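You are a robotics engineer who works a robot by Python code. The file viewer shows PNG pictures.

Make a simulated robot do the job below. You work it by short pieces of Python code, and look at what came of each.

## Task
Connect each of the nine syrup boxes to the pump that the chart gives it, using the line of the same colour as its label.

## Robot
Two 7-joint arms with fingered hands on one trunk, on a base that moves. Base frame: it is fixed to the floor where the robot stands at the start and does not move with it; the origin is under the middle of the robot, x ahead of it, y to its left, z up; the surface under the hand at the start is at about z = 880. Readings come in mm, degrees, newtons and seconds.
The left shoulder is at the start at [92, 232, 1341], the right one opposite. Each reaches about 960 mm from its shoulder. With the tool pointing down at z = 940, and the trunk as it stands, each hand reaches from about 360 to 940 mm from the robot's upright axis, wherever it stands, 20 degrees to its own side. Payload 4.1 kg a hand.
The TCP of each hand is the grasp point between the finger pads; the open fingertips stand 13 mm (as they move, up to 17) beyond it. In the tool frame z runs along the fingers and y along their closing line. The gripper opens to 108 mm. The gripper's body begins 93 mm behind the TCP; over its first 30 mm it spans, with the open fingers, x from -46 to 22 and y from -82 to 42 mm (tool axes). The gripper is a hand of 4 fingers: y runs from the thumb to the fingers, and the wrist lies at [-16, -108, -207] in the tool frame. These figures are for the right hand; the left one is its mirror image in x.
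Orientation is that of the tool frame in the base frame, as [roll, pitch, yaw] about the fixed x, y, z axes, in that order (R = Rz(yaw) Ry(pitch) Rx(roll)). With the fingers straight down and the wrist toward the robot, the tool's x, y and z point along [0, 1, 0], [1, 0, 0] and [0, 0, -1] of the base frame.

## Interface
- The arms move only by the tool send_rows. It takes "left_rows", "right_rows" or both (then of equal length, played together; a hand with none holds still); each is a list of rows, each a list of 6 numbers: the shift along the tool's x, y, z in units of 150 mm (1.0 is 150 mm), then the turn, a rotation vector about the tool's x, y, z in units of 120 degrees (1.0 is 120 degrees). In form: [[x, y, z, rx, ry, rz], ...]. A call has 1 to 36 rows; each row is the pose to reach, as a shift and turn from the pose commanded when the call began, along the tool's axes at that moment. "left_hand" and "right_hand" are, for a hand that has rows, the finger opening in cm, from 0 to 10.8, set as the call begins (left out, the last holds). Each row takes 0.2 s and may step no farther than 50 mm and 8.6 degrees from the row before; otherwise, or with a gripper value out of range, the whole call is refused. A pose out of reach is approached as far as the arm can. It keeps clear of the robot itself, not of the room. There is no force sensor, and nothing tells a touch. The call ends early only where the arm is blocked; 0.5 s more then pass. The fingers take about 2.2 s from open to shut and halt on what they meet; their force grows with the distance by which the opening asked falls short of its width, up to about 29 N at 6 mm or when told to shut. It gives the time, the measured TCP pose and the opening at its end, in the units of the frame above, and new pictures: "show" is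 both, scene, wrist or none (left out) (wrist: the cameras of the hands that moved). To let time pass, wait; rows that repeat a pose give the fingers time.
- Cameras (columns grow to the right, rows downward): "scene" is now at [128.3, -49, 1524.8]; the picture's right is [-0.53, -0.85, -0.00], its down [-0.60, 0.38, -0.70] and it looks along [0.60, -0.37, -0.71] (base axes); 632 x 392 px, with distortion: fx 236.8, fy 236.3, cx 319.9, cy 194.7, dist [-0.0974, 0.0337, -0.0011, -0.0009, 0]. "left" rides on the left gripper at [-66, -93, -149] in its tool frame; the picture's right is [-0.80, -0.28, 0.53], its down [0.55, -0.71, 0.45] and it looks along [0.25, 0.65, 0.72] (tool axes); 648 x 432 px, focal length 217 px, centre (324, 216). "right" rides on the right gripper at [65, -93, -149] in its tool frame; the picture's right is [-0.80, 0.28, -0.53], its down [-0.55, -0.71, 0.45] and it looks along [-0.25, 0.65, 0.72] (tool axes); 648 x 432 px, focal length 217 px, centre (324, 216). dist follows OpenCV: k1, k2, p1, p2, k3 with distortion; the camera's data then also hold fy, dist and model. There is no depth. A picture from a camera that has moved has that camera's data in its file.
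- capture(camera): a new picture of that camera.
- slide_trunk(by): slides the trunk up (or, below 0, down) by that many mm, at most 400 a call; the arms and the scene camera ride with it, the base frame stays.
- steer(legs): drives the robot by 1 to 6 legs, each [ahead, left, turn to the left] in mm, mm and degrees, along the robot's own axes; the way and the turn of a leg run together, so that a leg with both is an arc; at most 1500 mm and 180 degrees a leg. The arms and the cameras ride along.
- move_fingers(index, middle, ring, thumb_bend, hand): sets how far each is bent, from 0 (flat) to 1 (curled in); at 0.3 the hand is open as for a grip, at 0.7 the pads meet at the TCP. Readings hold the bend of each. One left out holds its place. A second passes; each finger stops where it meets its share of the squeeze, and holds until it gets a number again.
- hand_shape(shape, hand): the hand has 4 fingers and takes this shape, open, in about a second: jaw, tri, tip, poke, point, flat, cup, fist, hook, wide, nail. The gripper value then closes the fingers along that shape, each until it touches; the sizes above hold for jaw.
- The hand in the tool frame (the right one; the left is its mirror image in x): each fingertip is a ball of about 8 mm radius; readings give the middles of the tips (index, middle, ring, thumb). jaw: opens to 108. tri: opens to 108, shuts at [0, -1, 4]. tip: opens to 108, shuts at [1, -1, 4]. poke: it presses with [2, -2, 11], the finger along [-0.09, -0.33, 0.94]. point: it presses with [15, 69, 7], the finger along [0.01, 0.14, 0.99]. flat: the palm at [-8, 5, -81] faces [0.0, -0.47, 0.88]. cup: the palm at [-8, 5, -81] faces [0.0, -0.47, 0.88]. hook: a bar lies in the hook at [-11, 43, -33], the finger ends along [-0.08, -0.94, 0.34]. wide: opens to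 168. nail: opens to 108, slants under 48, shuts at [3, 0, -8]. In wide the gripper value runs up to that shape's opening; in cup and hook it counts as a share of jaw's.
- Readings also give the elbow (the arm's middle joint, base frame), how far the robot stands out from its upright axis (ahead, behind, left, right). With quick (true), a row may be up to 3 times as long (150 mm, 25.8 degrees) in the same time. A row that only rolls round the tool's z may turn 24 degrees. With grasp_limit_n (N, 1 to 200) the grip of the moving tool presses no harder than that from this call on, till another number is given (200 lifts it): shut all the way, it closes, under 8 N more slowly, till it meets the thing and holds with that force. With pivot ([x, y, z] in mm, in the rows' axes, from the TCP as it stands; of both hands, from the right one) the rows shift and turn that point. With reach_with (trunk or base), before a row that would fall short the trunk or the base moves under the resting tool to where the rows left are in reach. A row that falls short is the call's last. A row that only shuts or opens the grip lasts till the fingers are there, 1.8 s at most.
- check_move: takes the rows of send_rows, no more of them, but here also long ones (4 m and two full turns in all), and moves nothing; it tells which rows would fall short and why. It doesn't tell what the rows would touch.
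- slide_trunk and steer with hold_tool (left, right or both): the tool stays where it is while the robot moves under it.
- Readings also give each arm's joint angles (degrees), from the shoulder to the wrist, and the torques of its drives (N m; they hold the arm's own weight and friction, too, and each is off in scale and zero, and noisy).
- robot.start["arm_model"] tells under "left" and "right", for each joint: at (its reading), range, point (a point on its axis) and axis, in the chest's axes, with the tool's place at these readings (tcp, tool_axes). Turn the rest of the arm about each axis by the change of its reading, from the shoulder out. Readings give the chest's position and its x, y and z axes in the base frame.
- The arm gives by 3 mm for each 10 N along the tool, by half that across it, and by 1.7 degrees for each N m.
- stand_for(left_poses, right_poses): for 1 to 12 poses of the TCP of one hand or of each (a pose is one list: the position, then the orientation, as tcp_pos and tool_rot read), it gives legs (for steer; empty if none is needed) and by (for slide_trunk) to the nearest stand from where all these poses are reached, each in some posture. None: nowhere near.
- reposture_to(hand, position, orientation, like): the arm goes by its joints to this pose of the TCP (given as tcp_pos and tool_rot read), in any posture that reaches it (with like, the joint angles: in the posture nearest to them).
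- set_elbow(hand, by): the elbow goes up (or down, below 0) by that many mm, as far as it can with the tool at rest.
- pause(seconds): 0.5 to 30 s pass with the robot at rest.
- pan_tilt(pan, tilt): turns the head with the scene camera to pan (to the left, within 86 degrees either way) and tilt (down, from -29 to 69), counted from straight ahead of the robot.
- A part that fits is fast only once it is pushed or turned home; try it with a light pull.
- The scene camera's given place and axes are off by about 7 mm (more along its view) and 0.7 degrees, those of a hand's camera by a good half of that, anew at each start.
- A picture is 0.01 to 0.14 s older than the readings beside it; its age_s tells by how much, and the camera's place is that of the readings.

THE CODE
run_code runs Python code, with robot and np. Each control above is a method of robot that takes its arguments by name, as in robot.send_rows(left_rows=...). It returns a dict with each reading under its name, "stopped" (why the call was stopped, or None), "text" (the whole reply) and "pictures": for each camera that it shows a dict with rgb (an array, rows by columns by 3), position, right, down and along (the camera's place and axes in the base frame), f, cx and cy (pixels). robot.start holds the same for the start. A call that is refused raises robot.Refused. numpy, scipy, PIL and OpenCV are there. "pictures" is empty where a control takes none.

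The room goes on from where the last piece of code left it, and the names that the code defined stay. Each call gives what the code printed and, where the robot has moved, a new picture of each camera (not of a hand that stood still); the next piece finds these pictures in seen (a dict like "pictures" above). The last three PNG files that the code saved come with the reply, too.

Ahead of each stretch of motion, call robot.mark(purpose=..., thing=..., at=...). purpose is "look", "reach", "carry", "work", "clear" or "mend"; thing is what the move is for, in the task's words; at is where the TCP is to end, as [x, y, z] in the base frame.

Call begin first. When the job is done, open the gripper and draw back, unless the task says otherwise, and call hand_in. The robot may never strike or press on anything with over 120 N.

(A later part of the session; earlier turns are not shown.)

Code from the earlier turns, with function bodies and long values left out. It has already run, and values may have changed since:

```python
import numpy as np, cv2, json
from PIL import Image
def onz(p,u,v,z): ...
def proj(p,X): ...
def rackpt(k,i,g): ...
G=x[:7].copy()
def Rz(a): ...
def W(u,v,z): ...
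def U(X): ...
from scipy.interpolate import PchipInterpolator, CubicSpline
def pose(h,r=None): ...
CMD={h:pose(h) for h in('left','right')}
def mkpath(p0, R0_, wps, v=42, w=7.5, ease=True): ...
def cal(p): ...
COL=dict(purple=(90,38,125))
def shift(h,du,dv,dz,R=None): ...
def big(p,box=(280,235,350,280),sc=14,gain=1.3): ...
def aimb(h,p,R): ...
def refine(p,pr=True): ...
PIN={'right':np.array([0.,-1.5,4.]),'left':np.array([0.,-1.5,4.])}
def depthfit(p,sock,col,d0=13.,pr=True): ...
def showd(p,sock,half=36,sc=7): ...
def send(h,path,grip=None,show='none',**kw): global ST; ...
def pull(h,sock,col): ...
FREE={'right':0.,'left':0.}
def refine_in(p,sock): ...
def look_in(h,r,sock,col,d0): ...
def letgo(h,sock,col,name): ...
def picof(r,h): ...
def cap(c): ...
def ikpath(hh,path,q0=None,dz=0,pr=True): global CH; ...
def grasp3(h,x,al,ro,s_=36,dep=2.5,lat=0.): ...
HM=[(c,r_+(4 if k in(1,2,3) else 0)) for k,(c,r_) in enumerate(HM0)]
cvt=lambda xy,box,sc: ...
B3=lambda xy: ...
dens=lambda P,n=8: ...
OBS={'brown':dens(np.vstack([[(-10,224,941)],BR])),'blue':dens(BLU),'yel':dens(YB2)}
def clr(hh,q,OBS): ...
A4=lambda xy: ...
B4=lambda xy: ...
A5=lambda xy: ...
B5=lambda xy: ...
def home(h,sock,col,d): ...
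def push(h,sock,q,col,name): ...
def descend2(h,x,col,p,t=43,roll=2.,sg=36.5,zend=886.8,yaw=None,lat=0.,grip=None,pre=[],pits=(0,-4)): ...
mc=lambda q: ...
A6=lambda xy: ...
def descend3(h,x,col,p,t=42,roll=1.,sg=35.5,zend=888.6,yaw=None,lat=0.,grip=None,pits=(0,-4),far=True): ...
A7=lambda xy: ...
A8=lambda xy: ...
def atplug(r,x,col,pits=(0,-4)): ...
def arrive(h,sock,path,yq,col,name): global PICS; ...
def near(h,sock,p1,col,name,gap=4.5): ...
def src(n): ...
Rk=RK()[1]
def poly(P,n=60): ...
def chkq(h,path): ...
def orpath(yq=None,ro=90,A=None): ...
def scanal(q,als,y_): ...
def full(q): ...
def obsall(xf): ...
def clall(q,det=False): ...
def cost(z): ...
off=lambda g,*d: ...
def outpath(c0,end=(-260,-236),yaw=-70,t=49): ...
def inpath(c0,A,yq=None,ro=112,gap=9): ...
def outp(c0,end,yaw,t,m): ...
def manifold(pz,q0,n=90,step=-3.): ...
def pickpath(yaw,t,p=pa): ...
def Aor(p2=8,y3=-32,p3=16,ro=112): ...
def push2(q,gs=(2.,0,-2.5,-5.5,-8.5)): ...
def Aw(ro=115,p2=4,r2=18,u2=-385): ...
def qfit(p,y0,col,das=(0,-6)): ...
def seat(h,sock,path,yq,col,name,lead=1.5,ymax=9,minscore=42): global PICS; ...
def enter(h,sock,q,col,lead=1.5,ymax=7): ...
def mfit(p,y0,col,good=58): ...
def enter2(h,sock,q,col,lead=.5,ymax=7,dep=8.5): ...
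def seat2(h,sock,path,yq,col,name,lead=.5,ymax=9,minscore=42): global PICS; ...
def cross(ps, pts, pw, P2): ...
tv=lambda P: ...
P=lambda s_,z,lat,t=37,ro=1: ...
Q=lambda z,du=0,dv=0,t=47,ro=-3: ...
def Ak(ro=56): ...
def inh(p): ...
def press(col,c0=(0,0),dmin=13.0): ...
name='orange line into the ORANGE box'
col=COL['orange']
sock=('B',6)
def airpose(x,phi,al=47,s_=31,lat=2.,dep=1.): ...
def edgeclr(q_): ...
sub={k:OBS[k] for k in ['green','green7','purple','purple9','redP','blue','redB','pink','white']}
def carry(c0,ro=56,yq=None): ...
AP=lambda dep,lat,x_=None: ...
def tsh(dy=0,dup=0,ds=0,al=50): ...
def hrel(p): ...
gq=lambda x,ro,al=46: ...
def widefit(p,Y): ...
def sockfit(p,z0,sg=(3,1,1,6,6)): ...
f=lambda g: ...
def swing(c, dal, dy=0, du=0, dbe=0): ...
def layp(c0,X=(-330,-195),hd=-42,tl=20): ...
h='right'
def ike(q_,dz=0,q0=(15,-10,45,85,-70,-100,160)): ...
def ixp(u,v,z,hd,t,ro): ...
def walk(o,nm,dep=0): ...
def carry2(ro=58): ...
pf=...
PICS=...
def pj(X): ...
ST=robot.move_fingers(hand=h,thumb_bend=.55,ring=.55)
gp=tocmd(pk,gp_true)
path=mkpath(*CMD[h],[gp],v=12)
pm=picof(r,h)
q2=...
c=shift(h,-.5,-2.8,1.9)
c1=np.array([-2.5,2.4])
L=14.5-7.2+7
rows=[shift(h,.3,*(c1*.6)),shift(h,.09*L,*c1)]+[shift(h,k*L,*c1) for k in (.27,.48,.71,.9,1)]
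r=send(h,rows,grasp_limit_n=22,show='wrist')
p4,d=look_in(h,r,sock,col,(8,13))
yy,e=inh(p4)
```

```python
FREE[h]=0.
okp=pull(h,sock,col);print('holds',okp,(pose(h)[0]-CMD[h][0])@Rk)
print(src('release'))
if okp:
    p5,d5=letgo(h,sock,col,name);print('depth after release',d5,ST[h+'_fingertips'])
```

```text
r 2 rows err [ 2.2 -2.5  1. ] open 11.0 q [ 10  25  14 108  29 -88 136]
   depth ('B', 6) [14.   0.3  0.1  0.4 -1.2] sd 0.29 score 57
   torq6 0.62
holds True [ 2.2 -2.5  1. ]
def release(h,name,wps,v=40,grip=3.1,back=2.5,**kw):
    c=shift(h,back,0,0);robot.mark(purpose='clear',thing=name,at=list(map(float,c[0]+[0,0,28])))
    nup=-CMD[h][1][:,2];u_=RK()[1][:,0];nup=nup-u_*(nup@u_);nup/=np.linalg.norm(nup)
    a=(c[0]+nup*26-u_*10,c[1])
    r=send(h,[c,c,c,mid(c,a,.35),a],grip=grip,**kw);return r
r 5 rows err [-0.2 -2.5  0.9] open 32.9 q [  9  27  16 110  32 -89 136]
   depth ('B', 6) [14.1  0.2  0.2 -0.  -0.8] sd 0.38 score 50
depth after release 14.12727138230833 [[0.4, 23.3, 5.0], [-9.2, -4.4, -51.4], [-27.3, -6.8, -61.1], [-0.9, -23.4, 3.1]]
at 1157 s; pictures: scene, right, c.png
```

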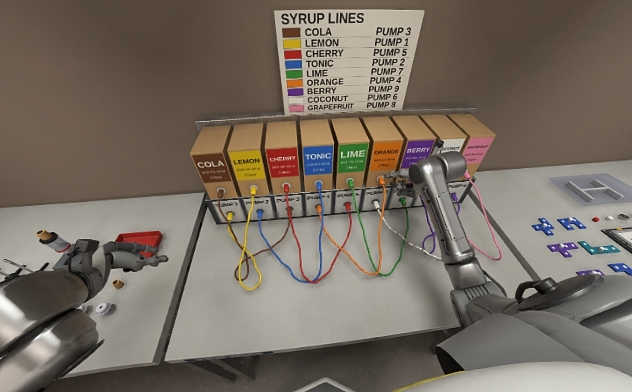

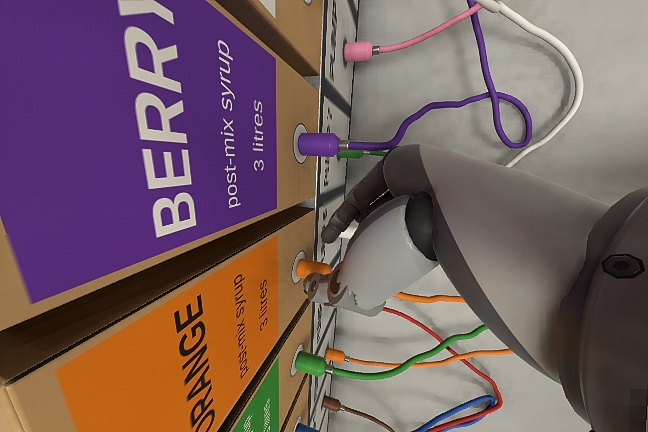

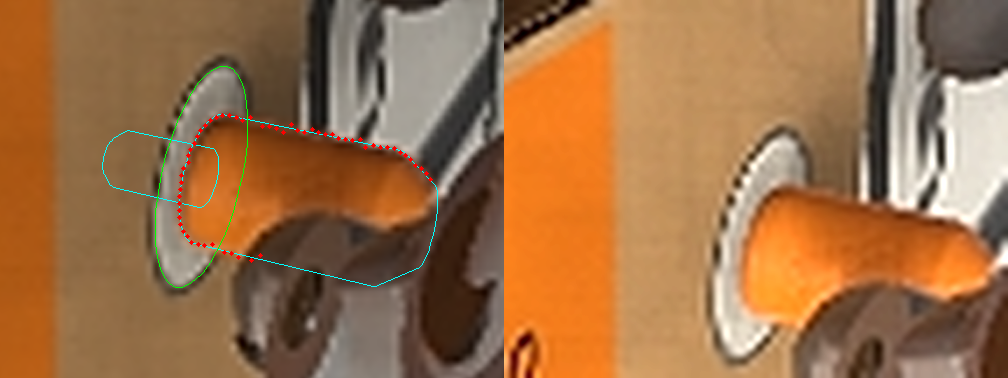

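```python
print(COL.keys())
MAP={'brown':(1,3),'yellow':(2,1),'red':(3,5),'blue':(4,2),'green':(5,7),'orange':(6,4),'purple':(7,9),'white':(8,6),'pink':(9,8)}
ALL=[(('B',b),c) for c,(b,p_) in MAP.items()]+[(('P',p_),c) for c,(b,p_) in MAP.items()]
def survey(pic,nm,only=None,show=None):
    tiles=[]
    for sk,c in sorted(ALL):
        if only and sk not in only: continue
        X=rackpt(*sk,G)-Rk[:,0]*12;pc_=cal(pic)
        if (X-pc_['position'])@pc_['along']<40: continue
        uv=proj(pc_,X[None])[0]
        if not(15<uv[0]<633 and 12<uv[1]<420): continue
        try:
            q_=dict(pic);refine_in(q_,sk);d_=depthfit(q_,sk,COL[c],(10,13),pr=False)
            print(nm,sk,c,'px',np.round(uv),'dist',round(np.linalg.norm(X-pc_['position'])),'depth',round(d_,1),'score',round(q_['dscore']))
            t_=cv2.resize(showd(q_,sk,sc=5),(300,225));cv2.putText(t_,f'{sk[0]}{sk[1]} {d_:.1f}',(4,18),0,.6,(255,255,0),2);tiles.append(t_)
        except Exception as ex: print(nm,sk,'ERR',ex)
    if show and tiles:
        while len(tiles)%4: tiles.append(np.zeros_like(tiles[0]))
        Image.fromarray(np.vstack([np.hstack(tiles[i:i+4]) for i in range(0,len(tiles),4)])).save(show)
survey(pm,'pm',show='a.png');survey(pf,'pf',show='b.png')
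```

```text
dict_keys(['purple', 'blue', 'red', 'green', 'yellow', 'pink', 'orange', 'brown', 'white'])
Traceback (most recent call last):
  File "code611", line 20, in <module>
    survey(pm,'pm',show='a.png');survey(pf,'pf',show='b.png')
    ~~~~~~^^^^^^^^^^^^^^^^^^^^^^
  File "code611", line 11, in survey
    if not(15<uv[0]<633 and 12<uv[1]<420): continue
              ~~^^^
IndexError: invalid index to scalar variable.
at 1157 s; pictures: none, as the robot has not moved
```

```python
def survey(pic,nm,only=None,show=None):
    tiles=[]
    for sk,c in sorted(ALL):
        if only and sk not in only: continue
        X=rackpt(*sk,G)-Rk[:,0]*12;pc_=cal(pic)
        if (X-pc_['position'])@pc_['along']<40: continue
        uv=np.ravel(proj(pc_,X[None]))
        if not(15<uv[0]<633 and 12<uv[1]<420): continue
        try:
            q_=dict(pic);refine_in(q_,sk);d_=depthfit(q_,sk,COL[c],(10,13),pr=False)
            print(nm,sk,c,'px',np.round(uv),'dist',round(np.linalg.norm(X-pc_['position'])),'depth',round(d_,1),'score',round(q_['dscore']))
            t_=cv2.resize(showd(q_,sk,sc=5),(300,225));cv2.putText(t_,f'{sk[0]}{sk[1]} {d_:.1f}',(4,18),0,.6,(255,255,0),2);tiles.append(t_)
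        except Exception as ex: print(nm,sk,'ERR',ex)
    if show and tiles:
        while len(tiles)%4: tiles.append(np.zeros_like(tiles[0]))
        Image.fromarray(np.vstack([np.hstack(tiles[i:i+4]) for i in range(0,len(tiles),4)])).save(show)
survey(pm,'pm',show='a.png');survey(pf,'pf',show='b.png')
```

```text
pm ('B', 5) green px [303. 357.] dist 250 depth 14.1 score 70
pm ('B', 6) orange px [306. 249.] dist 182 depth 6.5 score 71
pm ('B', 7) purple px [310. 100.] dist 171 depth 13.9 score 106
pm ('P', 3) brown px [328. 402.] dist 497 depth 15.1 score 38
pm ('P', 4) orange px [332. 351.] dist 410 depth 15.1 score 38
pm ('P', 5) red px [336. 289.] dist 337 depth 8.0 score 1
pm ('P', 6) white px [341. 216.] dist 291 depth 11.2 score 10
pm ('P', 7) green px [348. 126.] dist 284 depth 13.8 score 55
pm ('P', 8) pink px [356.  13.] dist 318 depth 15.7 score 42
pf ('B', 4) blue px [241. 415.] dist 407 depth 14.0 score 57
pf ('B', 5) green px [218. 349.] dist 329 depth 14.0 score 59
pf ('B', 6) orange px [189. 265.] dist 274 depth 10.0 score 0
pf ('B', 7) purple px [151. 156.] dist 260 depth 14.2 score 80
pf ('P', 3) brown px [295. 387.] dist 546 depth 13.7 score 33
pf ('P', 4) orange px [284. 341.] dist 464 depth 14.0 score 25
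pf ('P', 5) red px [272. 289.] dist 397 depth 13.0 score 42
pf ('P', 6) white px [256. 226.] dist 353 depth 11.5 score 42
pf ('P', 7) green px [238. 152.] dist 342 depth 13.4 score 52
pf ('P', 8) pink px [217.  61.] dist 366 depth 13.5 score 57
at 1157 s; pictures: a.png, b.png
```

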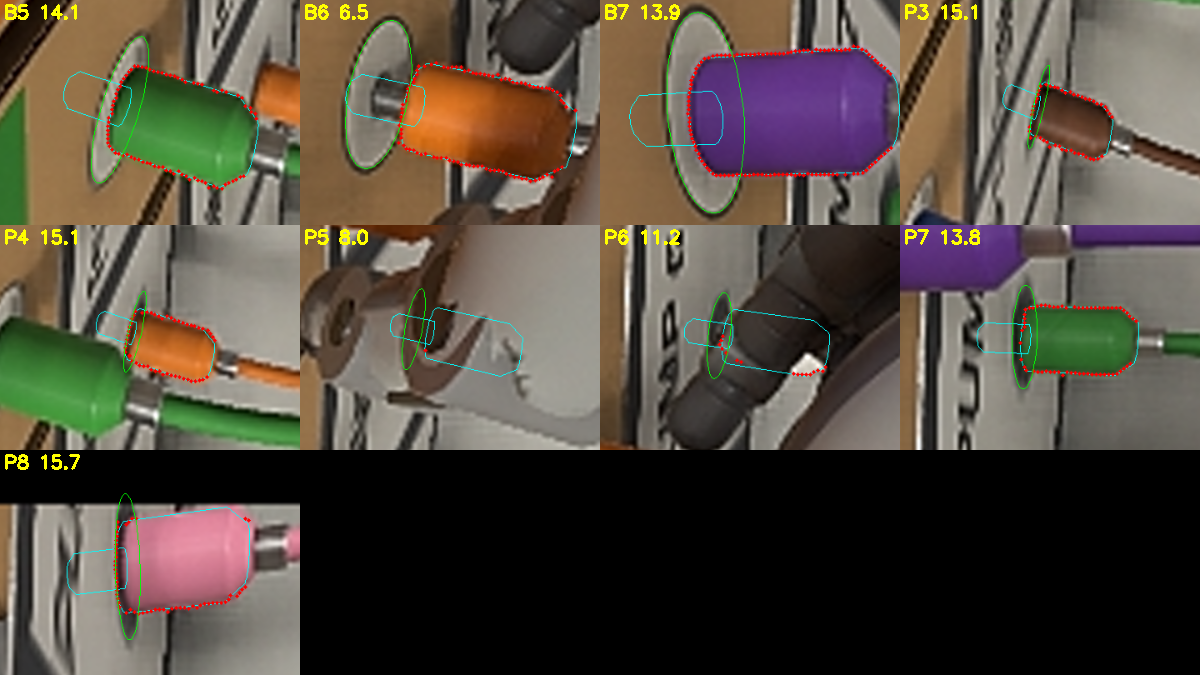

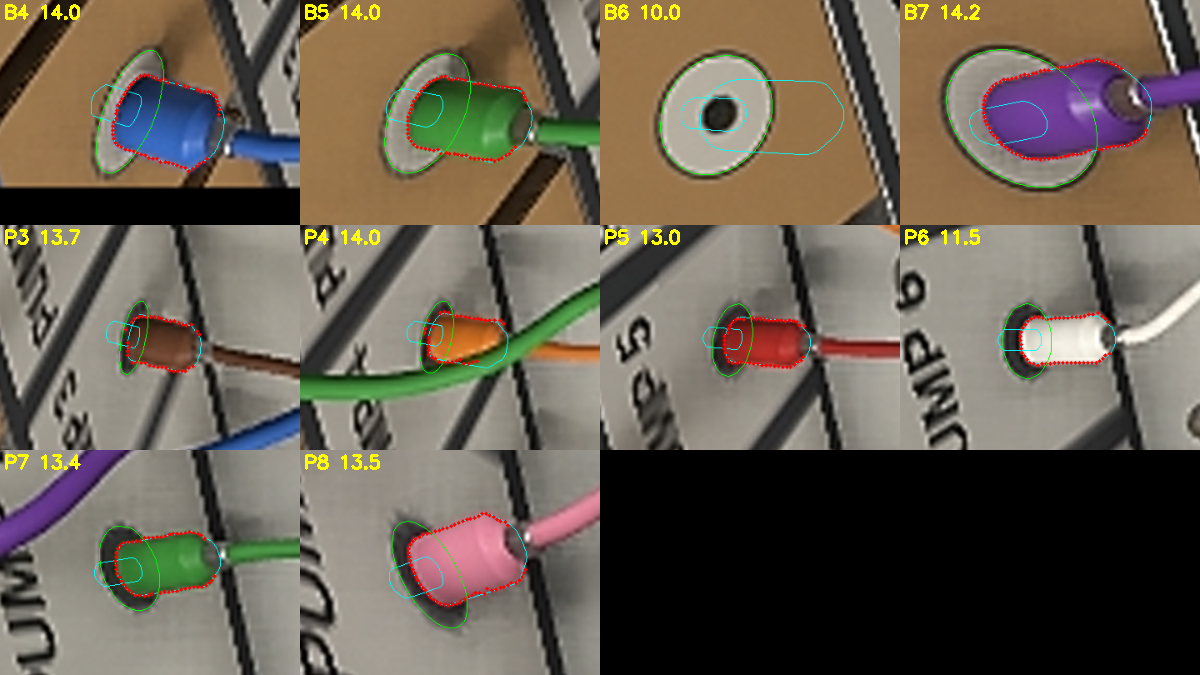

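```python
pL=cap('left');refine(pL,False)
Image.fromarray(cv2.resize(pL['rgb'],None,fx=2,fy=2,interpolation=cv2.INTER_CUBIC)).save('c.png')
h='left';survey(pL,'left',show='b.png');h='right'
Image.fromarray(np.hstack([big(pf,(236,206,286,246),12,1.0),big(pf,(252,269,302,309),12,1.0)])).save('a.png')
```

```text
left ('B', 1) brown px [438. 193.] dist 445 depth 14.0 score 27
left ('B', 2) yellow px [497. 229.] dist 474 depth 13.7 score 35
left ('B', 3) red px [563. 269.] dist 526 depth 13.6 score 48
left ('P', 1) yellow px [404. 228.] dist 519 depth 14.0 score 30
left ('P', 2) blue px [449. 258.] dist 545 depth 13.2 score 33
left ('P', 3) brown px [499. 291.] dist 591 depth 13.5 score 30
left ('P', 4) orange px [554. 328.] dist 653 depth 13.9 score 34
left ('P', 5) red px [614. 369.] dist 727 depth 13.8 score 42
at 1157 s; pictures: c.png, b.png, a.png
```

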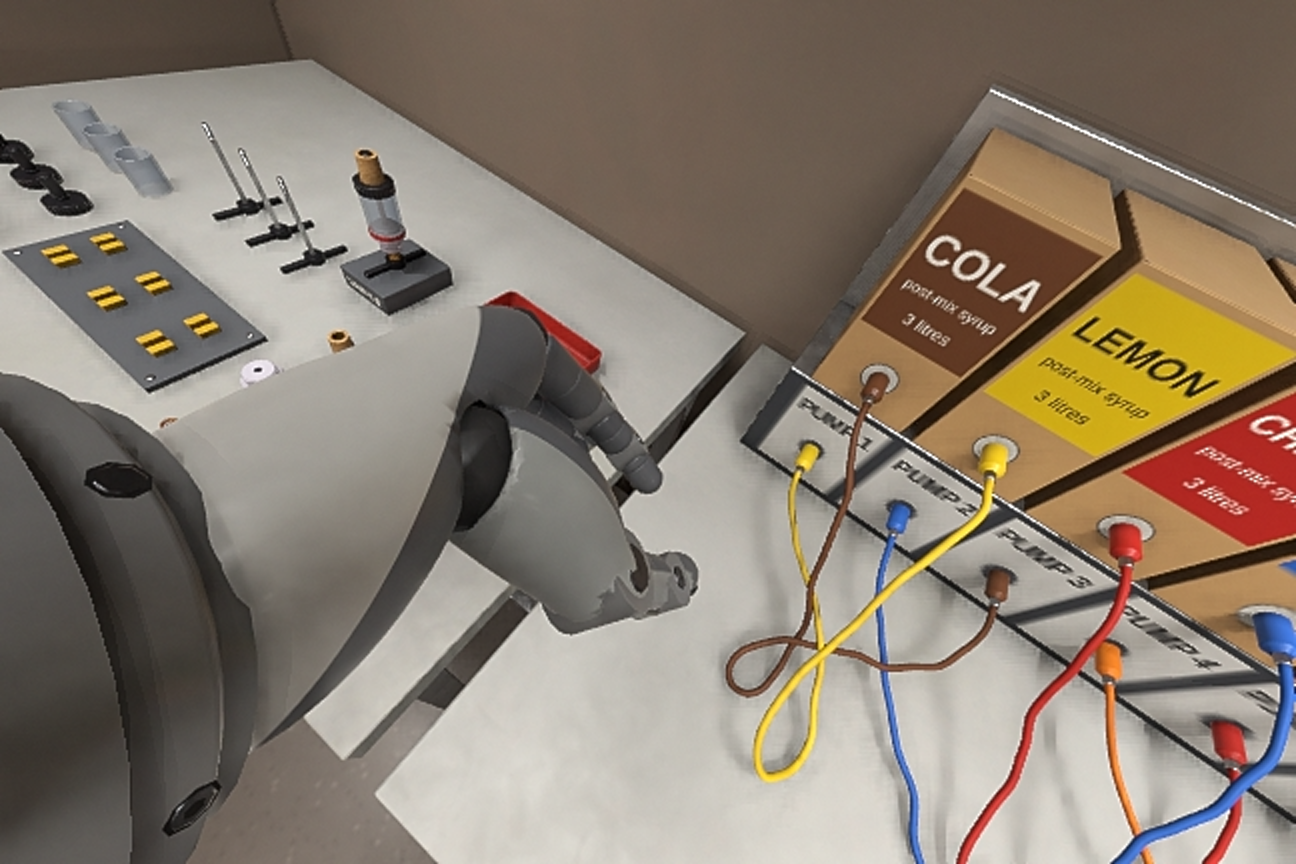

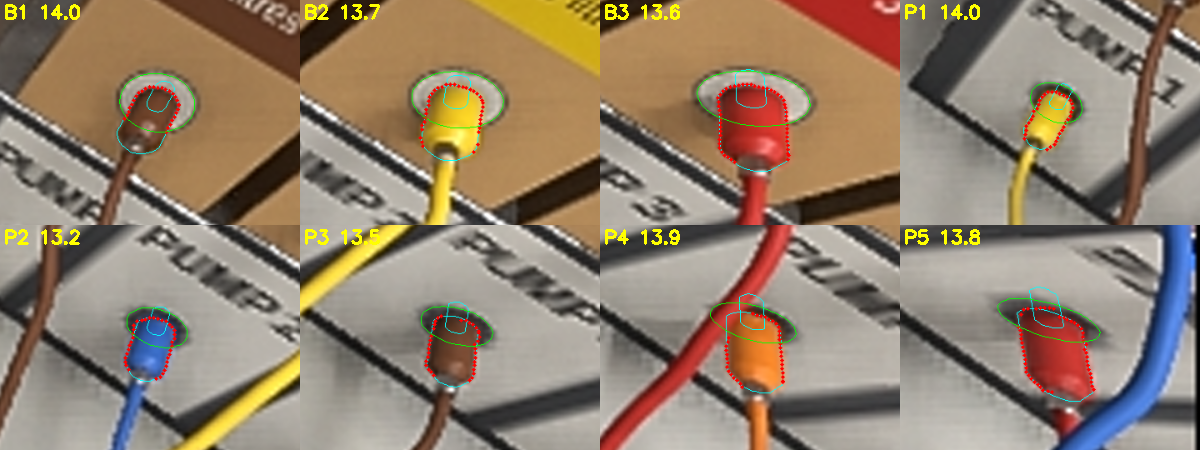

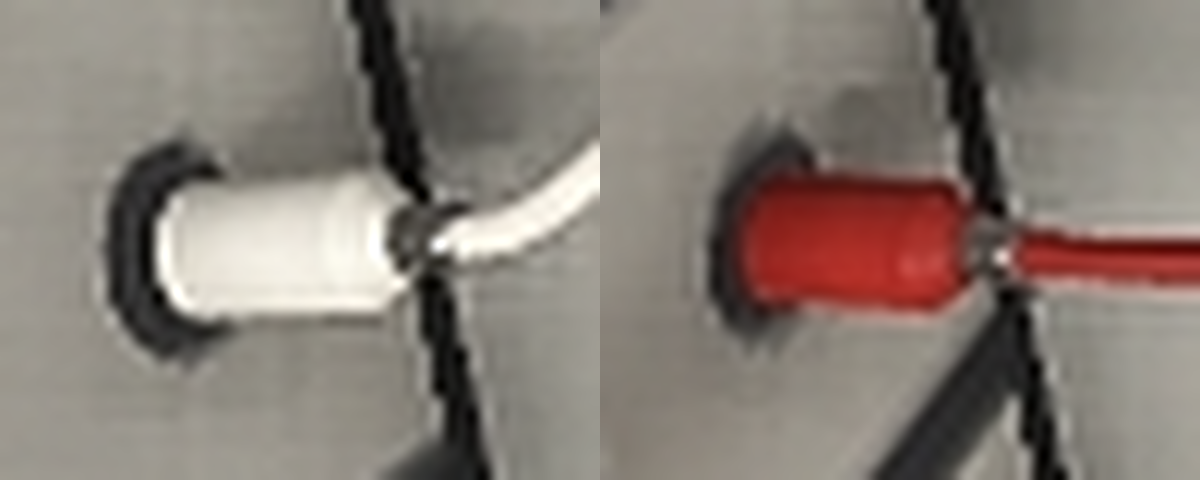

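```python
seenid=set();rec=[]
for k,v in list(globals().items()):
    if k not in('rec','__builtins__'): walk(v,k)
rec.sort(key=lambda a:a[0])
tiles=[];lastt=-9
for t,nm,o in rec:
    if abs(t-lastt)<.3: continue
    try:
        pc_=cal(o);X=rackpt('P',6,G)-Rk[:,0]*12
        if (X-pc_['position'])@pc_['along']<40: continue
        uv=np.ravel(proj(pc_,X[None]))
        if not(15<uv[0]<633 and 12<uv[1]<420): continue
        q_=dict(o);refine_in(q_,('P',6));d_=depthfit(q_,('P',6),COL['white'],(10,13),pr=False)
        if q_['dscore']<25: continue
        lastt=t
        print(round(t),nm,np.round(uv),'cam',np.round(U(pc_['position'])),'depth',round(d_,1),'score',round(q_['dscore']))
        t_=cv2.resize(showd(q_,('P',6),sc=5),(300,225));cv2.putText(t_,f'{t:.0f} {d_:.1f}',(4,18),0,.6,(255,255,0),2);tiles.append(t_)
    except Exception as ex: pass
if tiles:
    tiles=tiles[-16:]
    while len(tiles)%4: tiles.append(np.zeros_like(tiles[0]))
    Image.fromarray(np.vstack([np.hstack(tiles[i:i+4]) for i in range(0,len(tiles),4)])).save('a.png')
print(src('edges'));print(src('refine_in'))
```

```text
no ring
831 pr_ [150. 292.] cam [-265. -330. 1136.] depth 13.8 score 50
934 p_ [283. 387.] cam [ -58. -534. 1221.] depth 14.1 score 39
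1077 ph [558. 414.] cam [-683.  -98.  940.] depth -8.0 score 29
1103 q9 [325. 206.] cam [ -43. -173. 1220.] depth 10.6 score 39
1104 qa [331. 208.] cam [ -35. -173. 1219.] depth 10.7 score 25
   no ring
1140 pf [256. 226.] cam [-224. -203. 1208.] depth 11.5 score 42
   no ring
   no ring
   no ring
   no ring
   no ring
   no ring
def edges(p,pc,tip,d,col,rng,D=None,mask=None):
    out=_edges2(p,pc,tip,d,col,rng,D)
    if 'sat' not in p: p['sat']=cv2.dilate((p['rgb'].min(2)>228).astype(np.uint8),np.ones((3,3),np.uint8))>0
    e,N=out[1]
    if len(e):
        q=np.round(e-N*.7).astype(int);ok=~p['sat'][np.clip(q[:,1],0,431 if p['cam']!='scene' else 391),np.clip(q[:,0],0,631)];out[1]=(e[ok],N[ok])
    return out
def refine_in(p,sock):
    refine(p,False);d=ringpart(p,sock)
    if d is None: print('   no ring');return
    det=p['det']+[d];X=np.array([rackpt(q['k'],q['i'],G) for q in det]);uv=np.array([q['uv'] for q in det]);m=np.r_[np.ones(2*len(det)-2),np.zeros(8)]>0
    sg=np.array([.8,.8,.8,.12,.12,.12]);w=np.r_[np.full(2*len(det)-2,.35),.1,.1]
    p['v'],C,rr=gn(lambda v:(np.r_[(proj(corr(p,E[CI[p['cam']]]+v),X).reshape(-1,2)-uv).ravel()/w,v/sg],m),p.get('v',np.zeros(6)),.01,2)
at 1157 s; pictures: a.png
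```

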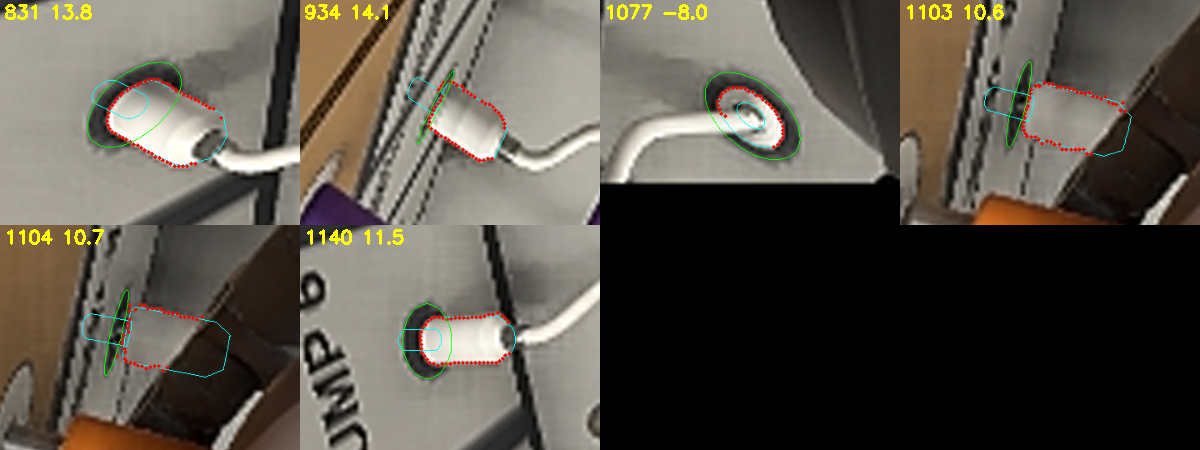

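```python
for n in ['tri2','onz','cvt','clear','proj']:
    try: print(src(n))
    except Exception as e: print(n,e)
print(HM);print(OBS.keys(),sub.keys())
pR=cap('right');refine(pR,False);pS=cap('scene')
Image.fromarray(cv2.resize(pR['rgb'][:,280:648],None,fx=2.5,fy=2.5,interpolation=cv2.INTER_CUBIC)).save('a.png')
Image.fromarray(big(pS,(290,150,520,320),5,1.1)).save('b.png')
```

```text
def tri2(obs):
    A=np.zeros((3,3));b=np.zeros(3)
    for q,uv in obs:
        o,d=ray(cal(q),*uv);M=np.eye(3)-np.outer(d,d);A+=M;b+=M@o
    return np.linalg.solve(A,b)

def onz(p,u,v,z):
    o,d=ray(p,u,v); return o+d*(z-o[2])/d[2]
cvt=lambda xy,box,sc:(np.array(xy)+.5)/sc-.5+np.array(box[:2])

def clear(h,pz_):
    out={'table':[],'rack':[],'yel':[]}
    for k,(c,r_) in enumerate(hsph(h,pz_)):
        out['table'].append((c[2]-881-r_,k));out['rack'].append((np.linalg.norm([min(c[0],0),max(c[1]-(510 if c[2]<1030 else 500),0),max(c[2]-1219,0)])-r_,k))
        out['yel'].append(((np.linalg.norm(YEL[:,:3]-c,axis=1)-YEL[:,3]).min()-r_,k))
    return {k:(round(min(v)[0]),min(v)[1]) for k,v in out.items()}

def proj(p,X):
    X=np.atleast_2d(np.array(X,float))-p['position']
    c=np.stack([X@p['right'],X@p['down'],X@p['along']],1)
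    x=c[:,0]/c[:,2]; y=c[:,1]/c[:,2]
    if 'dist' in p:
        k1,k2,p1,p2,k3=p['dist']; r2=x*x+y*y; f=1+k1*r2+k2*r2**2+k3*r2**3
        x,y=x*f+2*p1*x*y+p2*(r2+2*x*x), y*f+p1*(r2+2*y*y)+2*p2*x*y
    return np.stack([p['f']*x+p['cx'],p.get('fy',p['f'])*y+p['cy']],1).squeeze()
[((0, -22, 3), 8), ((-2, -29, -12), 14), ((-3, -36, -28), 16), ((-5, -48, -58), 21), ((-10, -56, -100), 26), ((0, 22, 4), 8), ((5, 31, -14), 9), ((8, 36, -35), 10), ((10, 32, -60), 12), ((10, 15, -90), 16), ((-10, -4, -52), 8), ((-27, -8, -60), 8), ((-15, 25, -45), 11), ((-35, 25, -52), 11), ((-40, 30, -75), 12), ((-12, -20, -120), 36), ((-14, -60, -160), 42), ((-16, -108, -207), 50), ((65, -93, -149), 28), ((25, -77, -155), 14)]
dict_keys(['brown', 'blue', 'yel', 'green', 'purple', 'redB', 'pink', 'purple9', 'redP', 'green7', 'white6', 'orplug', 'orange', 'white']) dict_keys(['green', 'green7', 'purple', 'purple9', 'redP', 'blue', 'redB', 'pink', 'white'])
at 1157 s; pictures: a.png, b.png
```

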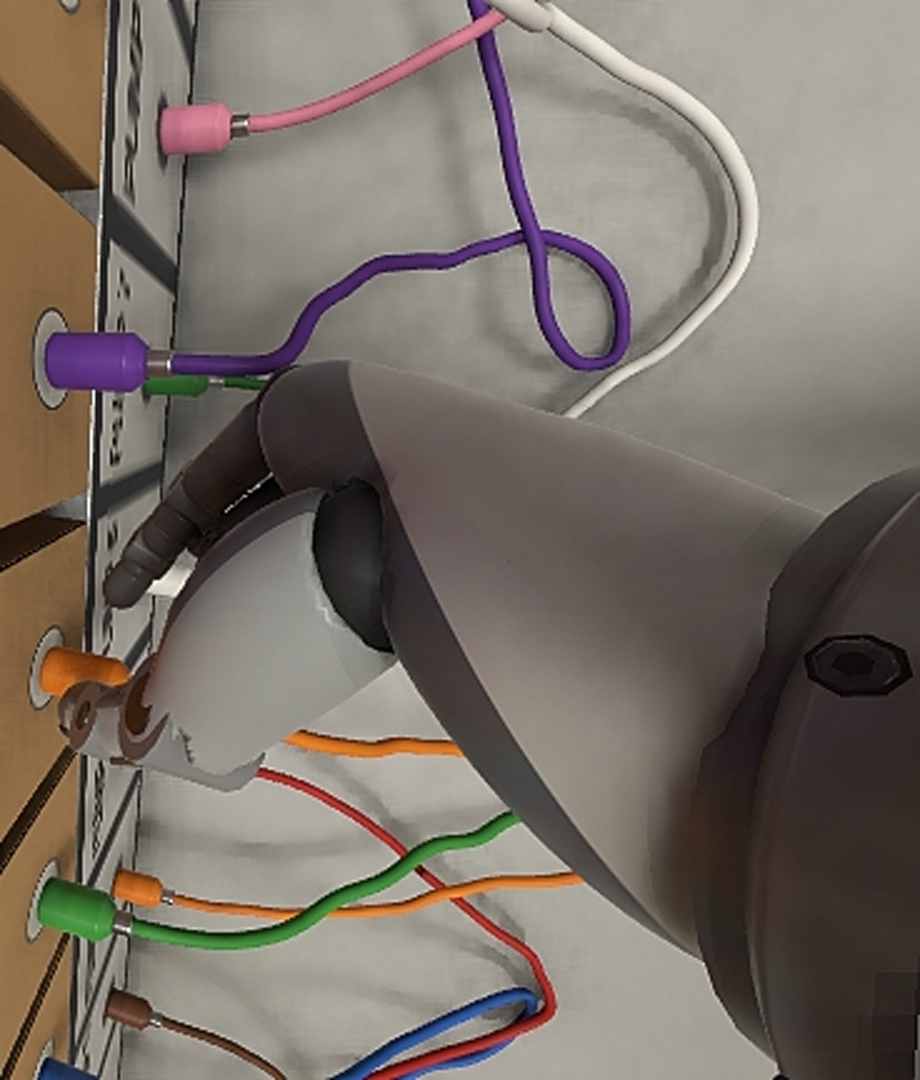

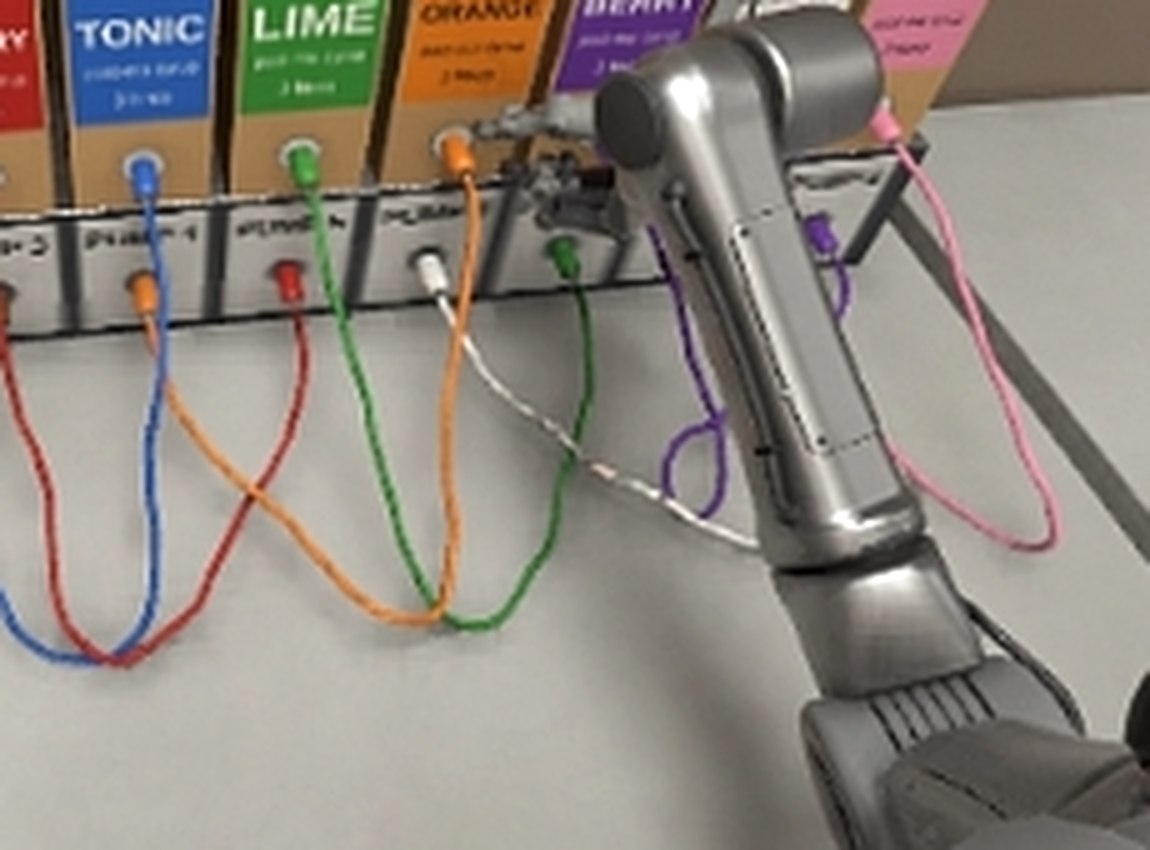

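```python
try:
    refine(pS,False);cS=cal(pS)
except Exception as e: print('refine scene',e);cS=cal(pS)
boxS=(290,150,520,320)
def trace(pts,box,sc): return np.array([cvt(p_,box,sc) for p_ in pts])
def dens(P,n=200):
    P=np.array(P,float);s_=np.r_[0,np.cumsum(np.linalg.norm(np.diff(P,axis=0),axis=1))];return PchipInterpolator(s_,P)(np.linspace(0,s_[-1],n))
oS=trace([(468,180),(472,230),(462,310),(455,390),(448,450),(450,520),(447,580),(440,612)],boxS,5)
oR=dens(trace([(290,738),(330,748),(380,748),(420,745),(460,748)],(280,0),2.5))
cR=cal(pR)
def match(uvS,cam,tr2,zr=(885,1075)):
    out=[]
    for uv in uvS:
        zs=np.arange(*zr,1.);X=np.array([onz(cS,*uv,z) for z in zs]);p2=proj(cam,X);D=np.linalg.norm(p2[:,None]-tr2[None],axis=2);k=D.min(1).argmin()
        out.append(np.r_[U(X[k]),D[k].min()])
    return np.array(out)
print(np.round(match(oS,cR,oR),1))
gS=trace([(312,195),(325,260),(345,330),(368,410),(385,490),(405,555),(430,600),(460,625)],boxS,5)
gR=dens(trace([(135,928),(190,940),(250,938),(300,922),(345,892),(390,872),(440,845),(480,835),(515,820)],(280,0),2.5))
print(np.round(match(gS,cR,gR),1))
for k in('green','green7','purple','white'):
    print(k,np.round(sub[k][::max(1,len(sub[k])//14)]).astype(int).tolist())
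im=big(pS,boxS,5,1.1);im2=cv2.resize(pR['rgb'][:,280:648],None,fx=2.5,fy=2.5,interpolation=cv2.INTER_CUBIC)
for k,P in sub.items():
    X=np.array([W(*p_) for p_ in P])
    for x_ in (proj(cS,X)-boxS[:2]+.5)*5: cv2.circle(im,tuple(np.round(x_).astype(int).tolist()),1,(0,255,255),-1)
    for x_ in (proj(cR,X)-[280,0]+.5)*2.5: cv2.circle(im2,tuple(np.round(x_).astype(int).tolist()),2,(0,255,255),-1)
Image.fromarray(im).save('b.png');Image.fromarray(im2).save('a.png')
```

```text
[[ -53.3 -104.3 1074.    45.9]
 [ -86.1  -99.8 1059.     6.6]
 [-126.   -87.2 1025.     0.3]
 [-164.8  -77.5  990.     3.3]
 [-186.7  -73.2  953.    18.4]
 [-213.8  -75.3  908.    37.4]
 [-246.2  -68.2  885.    51.6]
 [-268.6  -57.1  885.    63.5]]
[[ -40.5   -0.3 1059.     0.7]
 [ -88.9   -0.2 1045.     0.3]
 [-126.4   -8.6 1016.     0.6]
 [-168.8  -18.3  983.     0.2]
 [-210.9  -23.9  951.     5.2]
 [-240.4  -35.3  916.    31.4]
 [-262.6  -50.6  892.    52.6]
 [-279.4  -67.7  885.    71.5]]
green [[-10, 0, 1061], [-31, 2, 1059], [-46, 3, 1058], [-75, 3, 1051], [-96, 4, 1046], [-118, 1, 1033], [-134, 0, 1024], [-156, -5, 1009], [-173, -8, 998], [-192, -13, 983], [-206, -17, 972], [-227, -24, 955], [-242, -29, 942], [-258, -39, 925]]
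green7 [[-10, -224, 941], [-30, -223, 939], [-50, -221, 937], [-69, -218, 933], [-86, -214, 929], [-103, -206, 922], [-119, -196, 914], [-136, -187, 908], [-153, -178, 903], [-170, -169, 898], [-187, -159, 893], [-204, -149, 890], [-220, -139, 888], [-235, -127, 887], [-250, -114, 887], [-264, -100, 886], [-278, -85, 886]]
purple [[-10, -224, 1061], [-43, -224, 1058], [-70, -226, 1050], [-92, -231, 1026], [-106, -238, 1000], [-113, -251, 971], [-123, -265, 944], [-138, -279, 920], [-162, -283, 901], [-192, -279, 893], [-212, -258, 887], [-206, -231, 895], [-180, -231, 908], [-158, -254, 908], [-148, -284, 904]]
white [[-10, -112, 941], [-53, -112, 941], [-95, -123, 931], [-130, -143, 918], [-160, -172, 905], [-189, -204, 898], [-217, -237, 893], [-242, -271, 890], [-240, -312, 899], [-213, -325, 927], [-183, -328, 961], [-155, -330, 994], [-125, -332, 1025], [-90, -335, 1052], [-48, -336, 1060]]
at 1157 s; pictures: b.png, a.png
```

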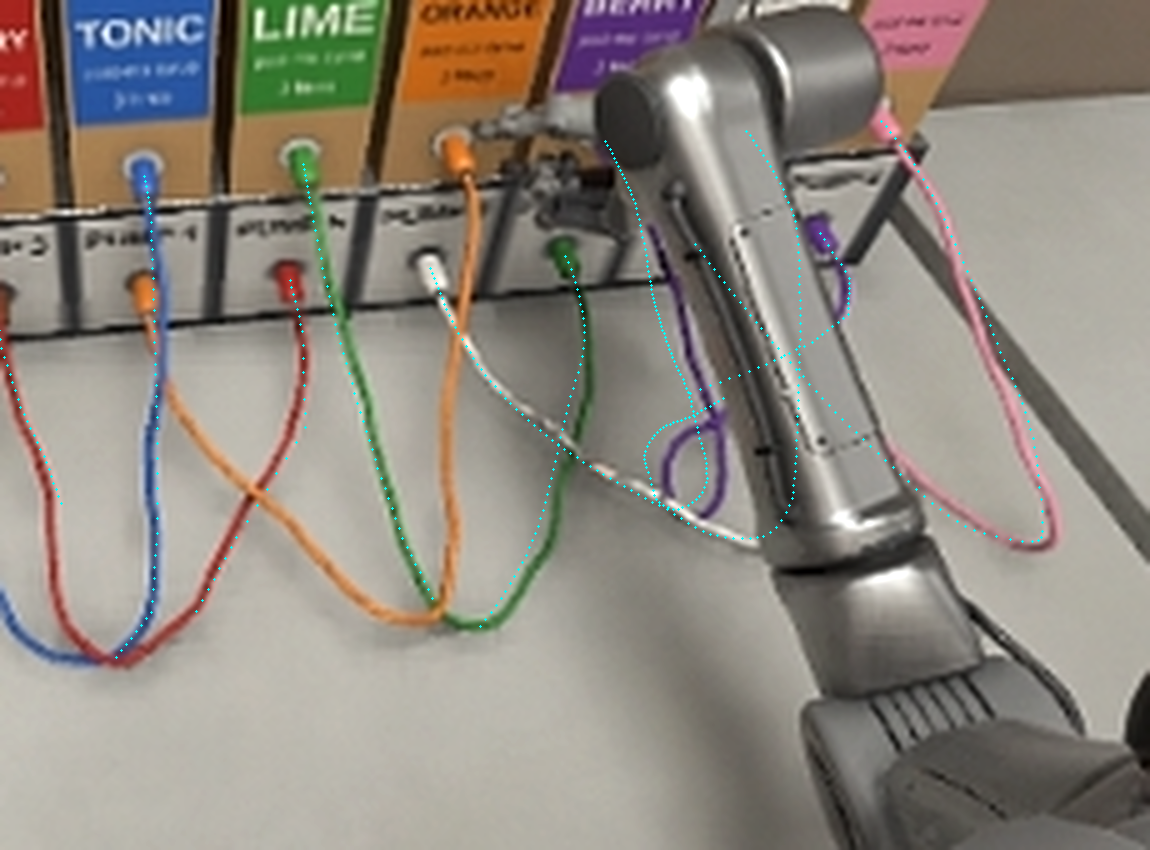

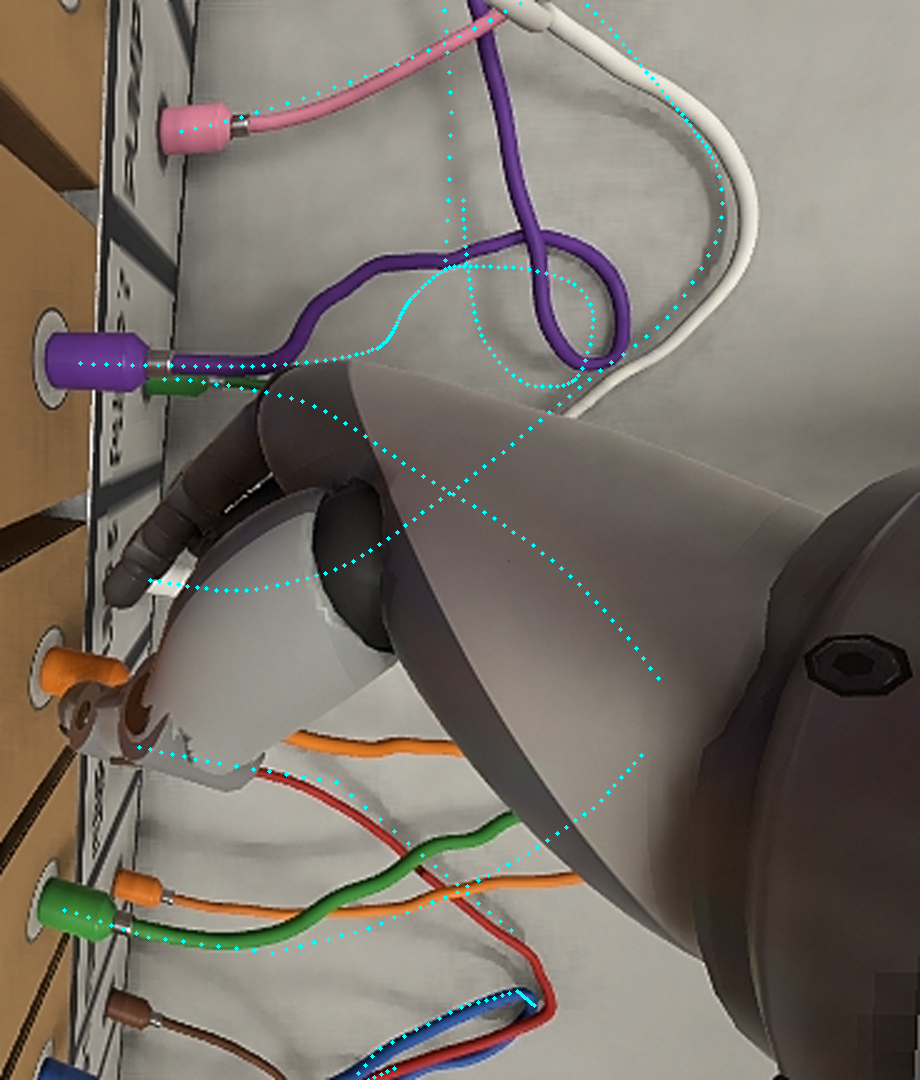

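```python
puS=trace([(652,228),(675,290),(690,360),(715,420),(722,470),(712,510)],boxS,5)
puR=dens(trace([(172,364),(250,363),(290,350),(320,302),(380,263),(450,258),(520,238),(580,245),(620,300),(615,355)],(280,0),2.5))
mp=match(puS,cR,puR);print(np.round(mp,1))
low=[U(onz(cS,*uv,z)) for uv,z in zip(oS[4:],(968,940,914,896))];print(np.round(low))
ora=np.array([[-10,-112,1061],[-46,-112,1060],[-86,-102,1052],[-126,-87,1025],[-165,-77,992]]+[list(a) for a in low])
sub['orange']=dens(ora,70)
g7=trace([(575,285),(590,350),(583,420),(563,480),(550,540),(520,590),(490,622)],boxS,5)
g7p=[U(onz(cS,*uv,z)) for uv,z in zip(g7,(939,930,912,900,890,886,885))];print(np.round(g7p))
```

```text
[[ -78.  -238.9 1037.     0.5]
 [ -95.6 -264.8  988.     0.5]
 [-126.9 -277.6  944.     0.3]
 [-162.  -291.8  915.     0.4]
 [-201.2 -281.   910.     0.2]
 [-219.1 -273.5  887.     0.5]]
[[-196.  -68.  968.]
 [-232.  -64.  940.]
 [-261.  -59.  914.]
 [-274.  -54.  896.]]
[[ -40. -222.  939.]
 [ -98. -214.  930.]
 [-147. -195.  912.]
 [-188. -168.  900.]
 [-228. -147.  890.]
 [-260. -115.  886.]
 [-280.  -88.  885.]]
at 1157 s; pictures: none, as the robot has not moved
```

```python
old=sub['purple'].copy()
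sub['purple']=dens([[-10,-224,1061],[-45,-224,1060],[-64,-228,1052]]+mp[:,:3].tolist()+[[-215,-245,895],[-185,-248,908],[-168,-280,910]],90)
sub['green7']=dens([[-10,-224,941]]+[list(a) for a in g7p],70)
# plug bodies as rings of points
def body(sk):
    c=U(rackpt(*sk,G));return np.array([[c[0]-s_,c[1]+6*np.cos(a),c[2]+6*np.sin(a)] for s_ in (4,14,24) for a in np.arange(0,6.28,.785)])
sub['plugs']=np.vstack([body(sk) for sk,_ in ALL if sk!=('P',6)])
sock=('P',6);col=COL['white'];name='white line into PUMP 6';cP=U(rackpt(*sock,G));print(cP)
res=[]
for al in (30,36,42,48,54):
    for ro in (20,30,40,50,60,70):
        for hd in (-8,0,8):
            q_=grasp3(h,np.array([cP[0]+11,cP[1],cP[2],0,0]),al,ro,34,1.2)
            if hd:
                X=q_[0]+q_[1]@PIN[h];Rr_=Rz(hd)@q_[1];q_=(X-Rr_@PIN[h],Rr_)
            c=clr(h,q_,sub);c2={k:v for k,v in c.items() if k not in('white','rack')}
            kmin=min(c2,key=lambda k:c2[k][0]);res.append((c2[kmin][0],al,ro,hd,kmin,c2[kmin][1],c['white'],c['rack'],c['table']))
res.sort(key=lambda a:-a[0])
for a in res[:25]: print(a)
print('now',clr(h,CMD[h],sub))
```

```text
[  -0.  -111.9  941.1]
(24, 54, 60, 8, 'green7', 9, (5, 13), (13, 5), (29, 14))
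(22, 42, 60, 0, 'orange', 4, (4, 13), (15, 5), (32, 6))
(22, 48, 70, -8, 'orange', 4, (-10, 14), (15, 0), (27, 7))
(21, 48, 60, 8, 'purple', 18, (9, 13), (13, 5), (32, 6))
(21, 54, 70, 0, 'purple', 18, (-6, 14), (15, 5), (24, 14))
(18, 30, 60, -8, 'purple', 18, (7, 13), (14, 0), (32, 5))
(18, 48, 60, 0, 'orange', 4, (0, 13), (15, 5), (32, 6))
(17, 36, 50, 8, 'orange', 4, (11, 0), (13, 5), (34, 5))
(17, 36, 60, -8, 'orange', 4, (0, 13), (14, 0), (32, 6))
(17, 36, 60, 0, 'purple', 18, (10, 13), (15, 5), (32, 6))
(16, 30, 50, 8, 'purple', 15, (11, 0), (6, 18), (34, 5))
(16, 42, 50, 8, 'orange', 4, (11, 0), (13, 5), (34, 5))
(15, 42, 60, 8, 'purple', 18, (11, 0), (13, 5), (32, 6))
(15, 54, 70, -8, 'orange', 4, (-2, 14), (15, 0), (24, 14))
(14, 30, 60, 0, 'purple', 16, (11, 0), (15, 5), (32, 5))
(14, 48, 50, 8, 'orange', 4, (10, 13), (13, 5), (34, 5))
(13, 42, 60, -8, 'orange', 4, (-5, 13), (14, 0), (32, 6))
(13, 54, 60, 0, 'orange', 4, (-7, 14), (15, 5), (29, 14))
(12, 42, 70, -8, 'purple', 18, (-7, 14), (15, 0), (27, 6))
(12, 54, 50, 8, 'orange', 4, (6, 13), (13, 5), (32, 13))
(11, 30, 50, 0, 'orange', 4, (11, 0), (15, 5), (34, 5))
(11, 36, 60, 8, 'purple', 16, (11, 0), (13, 5), (32, 6))
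(10, 48, 70, 0, 'purple', 18, (-2, 14), (15, 5), (27, 7))
(9, 36, 50, 0, 'orange', 4, (11, 0), (15, 5), (34, 5))
(7, 42, 50, 0, 'orange', 4, (6, 13), (15, 5), (34, 5))
now {'green': (117, 0), 'green7': (117, 7), 'purple': (19, 8), 'purple9': (171, 14), 'redP': (174, 5), 'blue': (226, 0), 'redB': (336, 0), 'pink': (184, 8), 'white': (108, 5), 'orange': (23, 0), 'plugs': (17, 5), 'table': (167, 5), 'rack': (18, 5)}
at 1157 s; pictures: none, as the robot has not moved
```

```python
gp6=aimb(h,*grasp3(h,np.array([cP[0]+10.7,cP[1],cP[2],0,0]),42,59,34,1.2))
R6=gp6[1];upw=R6@np.array([np.sin(np.radians(42)),0,-np.cos(np.radians(42))])
hov6=(gp6[0]+upw*24,R6);print(U(CMD[h][0]),U(hov6[0]),U(gp6[0]),clr(h,hov6,sub))
def mcl(q_):
    c=clr(h,q_,sub);k=min(c,key=lambda k:c[k][0]);return c[k][0],k,c[k][1]
for z in (1065,1045,1025,1005,985,965):
    best=[]
    for u in (-30,-40,-55,-70):
        for v in (-120,-128,-136,-144,-152):
            best.append((mcl((W(u,v,z),R6)),u,v))
    best.sort(key=lambda a:-a[0][0]);print(z,best[:5])
```

```text
[ -28.7 -136.1 1075.8] [ -26.  -133.5  953.7] [ -26.  -112.9  941.4] {'green': (127, 3), 'green7': (15, 8), 'purple': (24, 15), 'purple9': (95, 15), 'redP': (113, 0), 'blue': (232, 1), 'redB': (329, 1), 'pink': (128, 9), 'white': (20, 5), 'orange': (30, 3), 'plugs': (29, 8), 'table': (44, 6), 'rack': (15, 5)}
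1065 [((25, 'purple', 7), -70, -152), ((22, 'orange', 0), -70, -144), ((19, 'orange', 0), -55, -144), ((18, 'orange', 0), -70, -136), ((15, 'orange', 0), -55, -136)]
1045 [((19, 'orange', 0), -70, -152), ((11, 'purple', 8), -55, -152), ((11, 'orange', 0), -70, -144), ((8, 'orange', 0), -40, -144), ((8, 'orange', 0), -55, -144)]
1025 [((21, 'orange', 1), -70, -152), ((16, 'purple', 8), -55, -152), ((13, 'orange', 1), -70, -144), ((9, 'orange', 1), -55, -144), ((7, 'orange', 1), -40, -144)]
1005 [((27, 'purple', 9), -70, -152), ((20, 'orange', 1), -70, -144), ((17, 'orange', 2), -55, -144), ((14, 'purple', 9), -55, -152), ((14, 'orange', 1), -70, -136)]
985 [((29, 'orange', 2), -70, -144), ((28, 'purple', 9), -70, -152), ((23, 'purple', 9), -55, -144), ((22, 'orange', 2), -70, -136), ((21, 'orange', 3), -55, -136)]
965 [((22, 'green7', 8), -55, -136), ((21, 'green7', 8), -40, -136), ((19, 'rack', 5), -30, -136), ((19, 'green7', 8), -55, -144), ((19, 'white', 5), -70, -136)]
at 1157 s; pictures: none, as the robot has not moved
```

```python
wps=[(W(-62,-149,1066),R6),(W(-71,-152,1028),R6),(W(-66,-147,995),R6),(W(-45,-138,966),R6),(gp6[0]+upw*15-Rk[:,0]*2,R6),gp6]
path=mkpath(*CMD[h],wps,v=26,w=6)
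ok=chkq(h,path);print(len(path),ok,[mcl(q_) for q_ in path]);ikpath(h,path)
cmin=min(min(v[0] for k,v in clr(h,q_,sub).items() if k!='white') for q_ in path);print(cmin)
if ok[0] and cmin>8:
    robot.mark(purpose='mend',thing='white plug in PUMP 6, 3 mm out: press it home',at=list(map(float,gp6[0])))
    r=send(h,path,grip=3.3,show='both');p6,d=look_in(h,r,sock,col,(10,13));FREE[h]=((pose(h)[0]-CMD[h][0])@Rk)[0];yy,e=inh(p6)
    Image.fromarray(np.hstack([showd(p6,sock,sc=8),big(p6,(272,222,344,276),8,1.2)])).save('b.png')
```

```text
10 (True, 'every row is in reach') [(19, 'purple', 8), (21, 'purple', 8), (20, 'orange', 0), (20, 'orange', 0), (23, 'orange', 1), (27, 'purple', 9), (24, 'green7', 8), (17, 'white', 5), (10, 'white', 13), (4, 'white', 13)]
max err 0 bad rows [] min margin 20 last [14, 6, 28, 93, 17, -77, 113]
15
r 10 rows err [ 0.  -0.9 -0.4] open 34.7 q [  6  19  12  95  26 -70 129]
   depth ('P', 6) [10.9  0.3  0.3  1.8 -0.3] sd 0.28 score 80
   torq6 0.71
in hand [43.9 -0.3 34.   0.4  2.1] pinch centre rel socket [-23.6   2.3   0.4] apart 49.7
at 1159 s; pictures: scene, right, b.png
```

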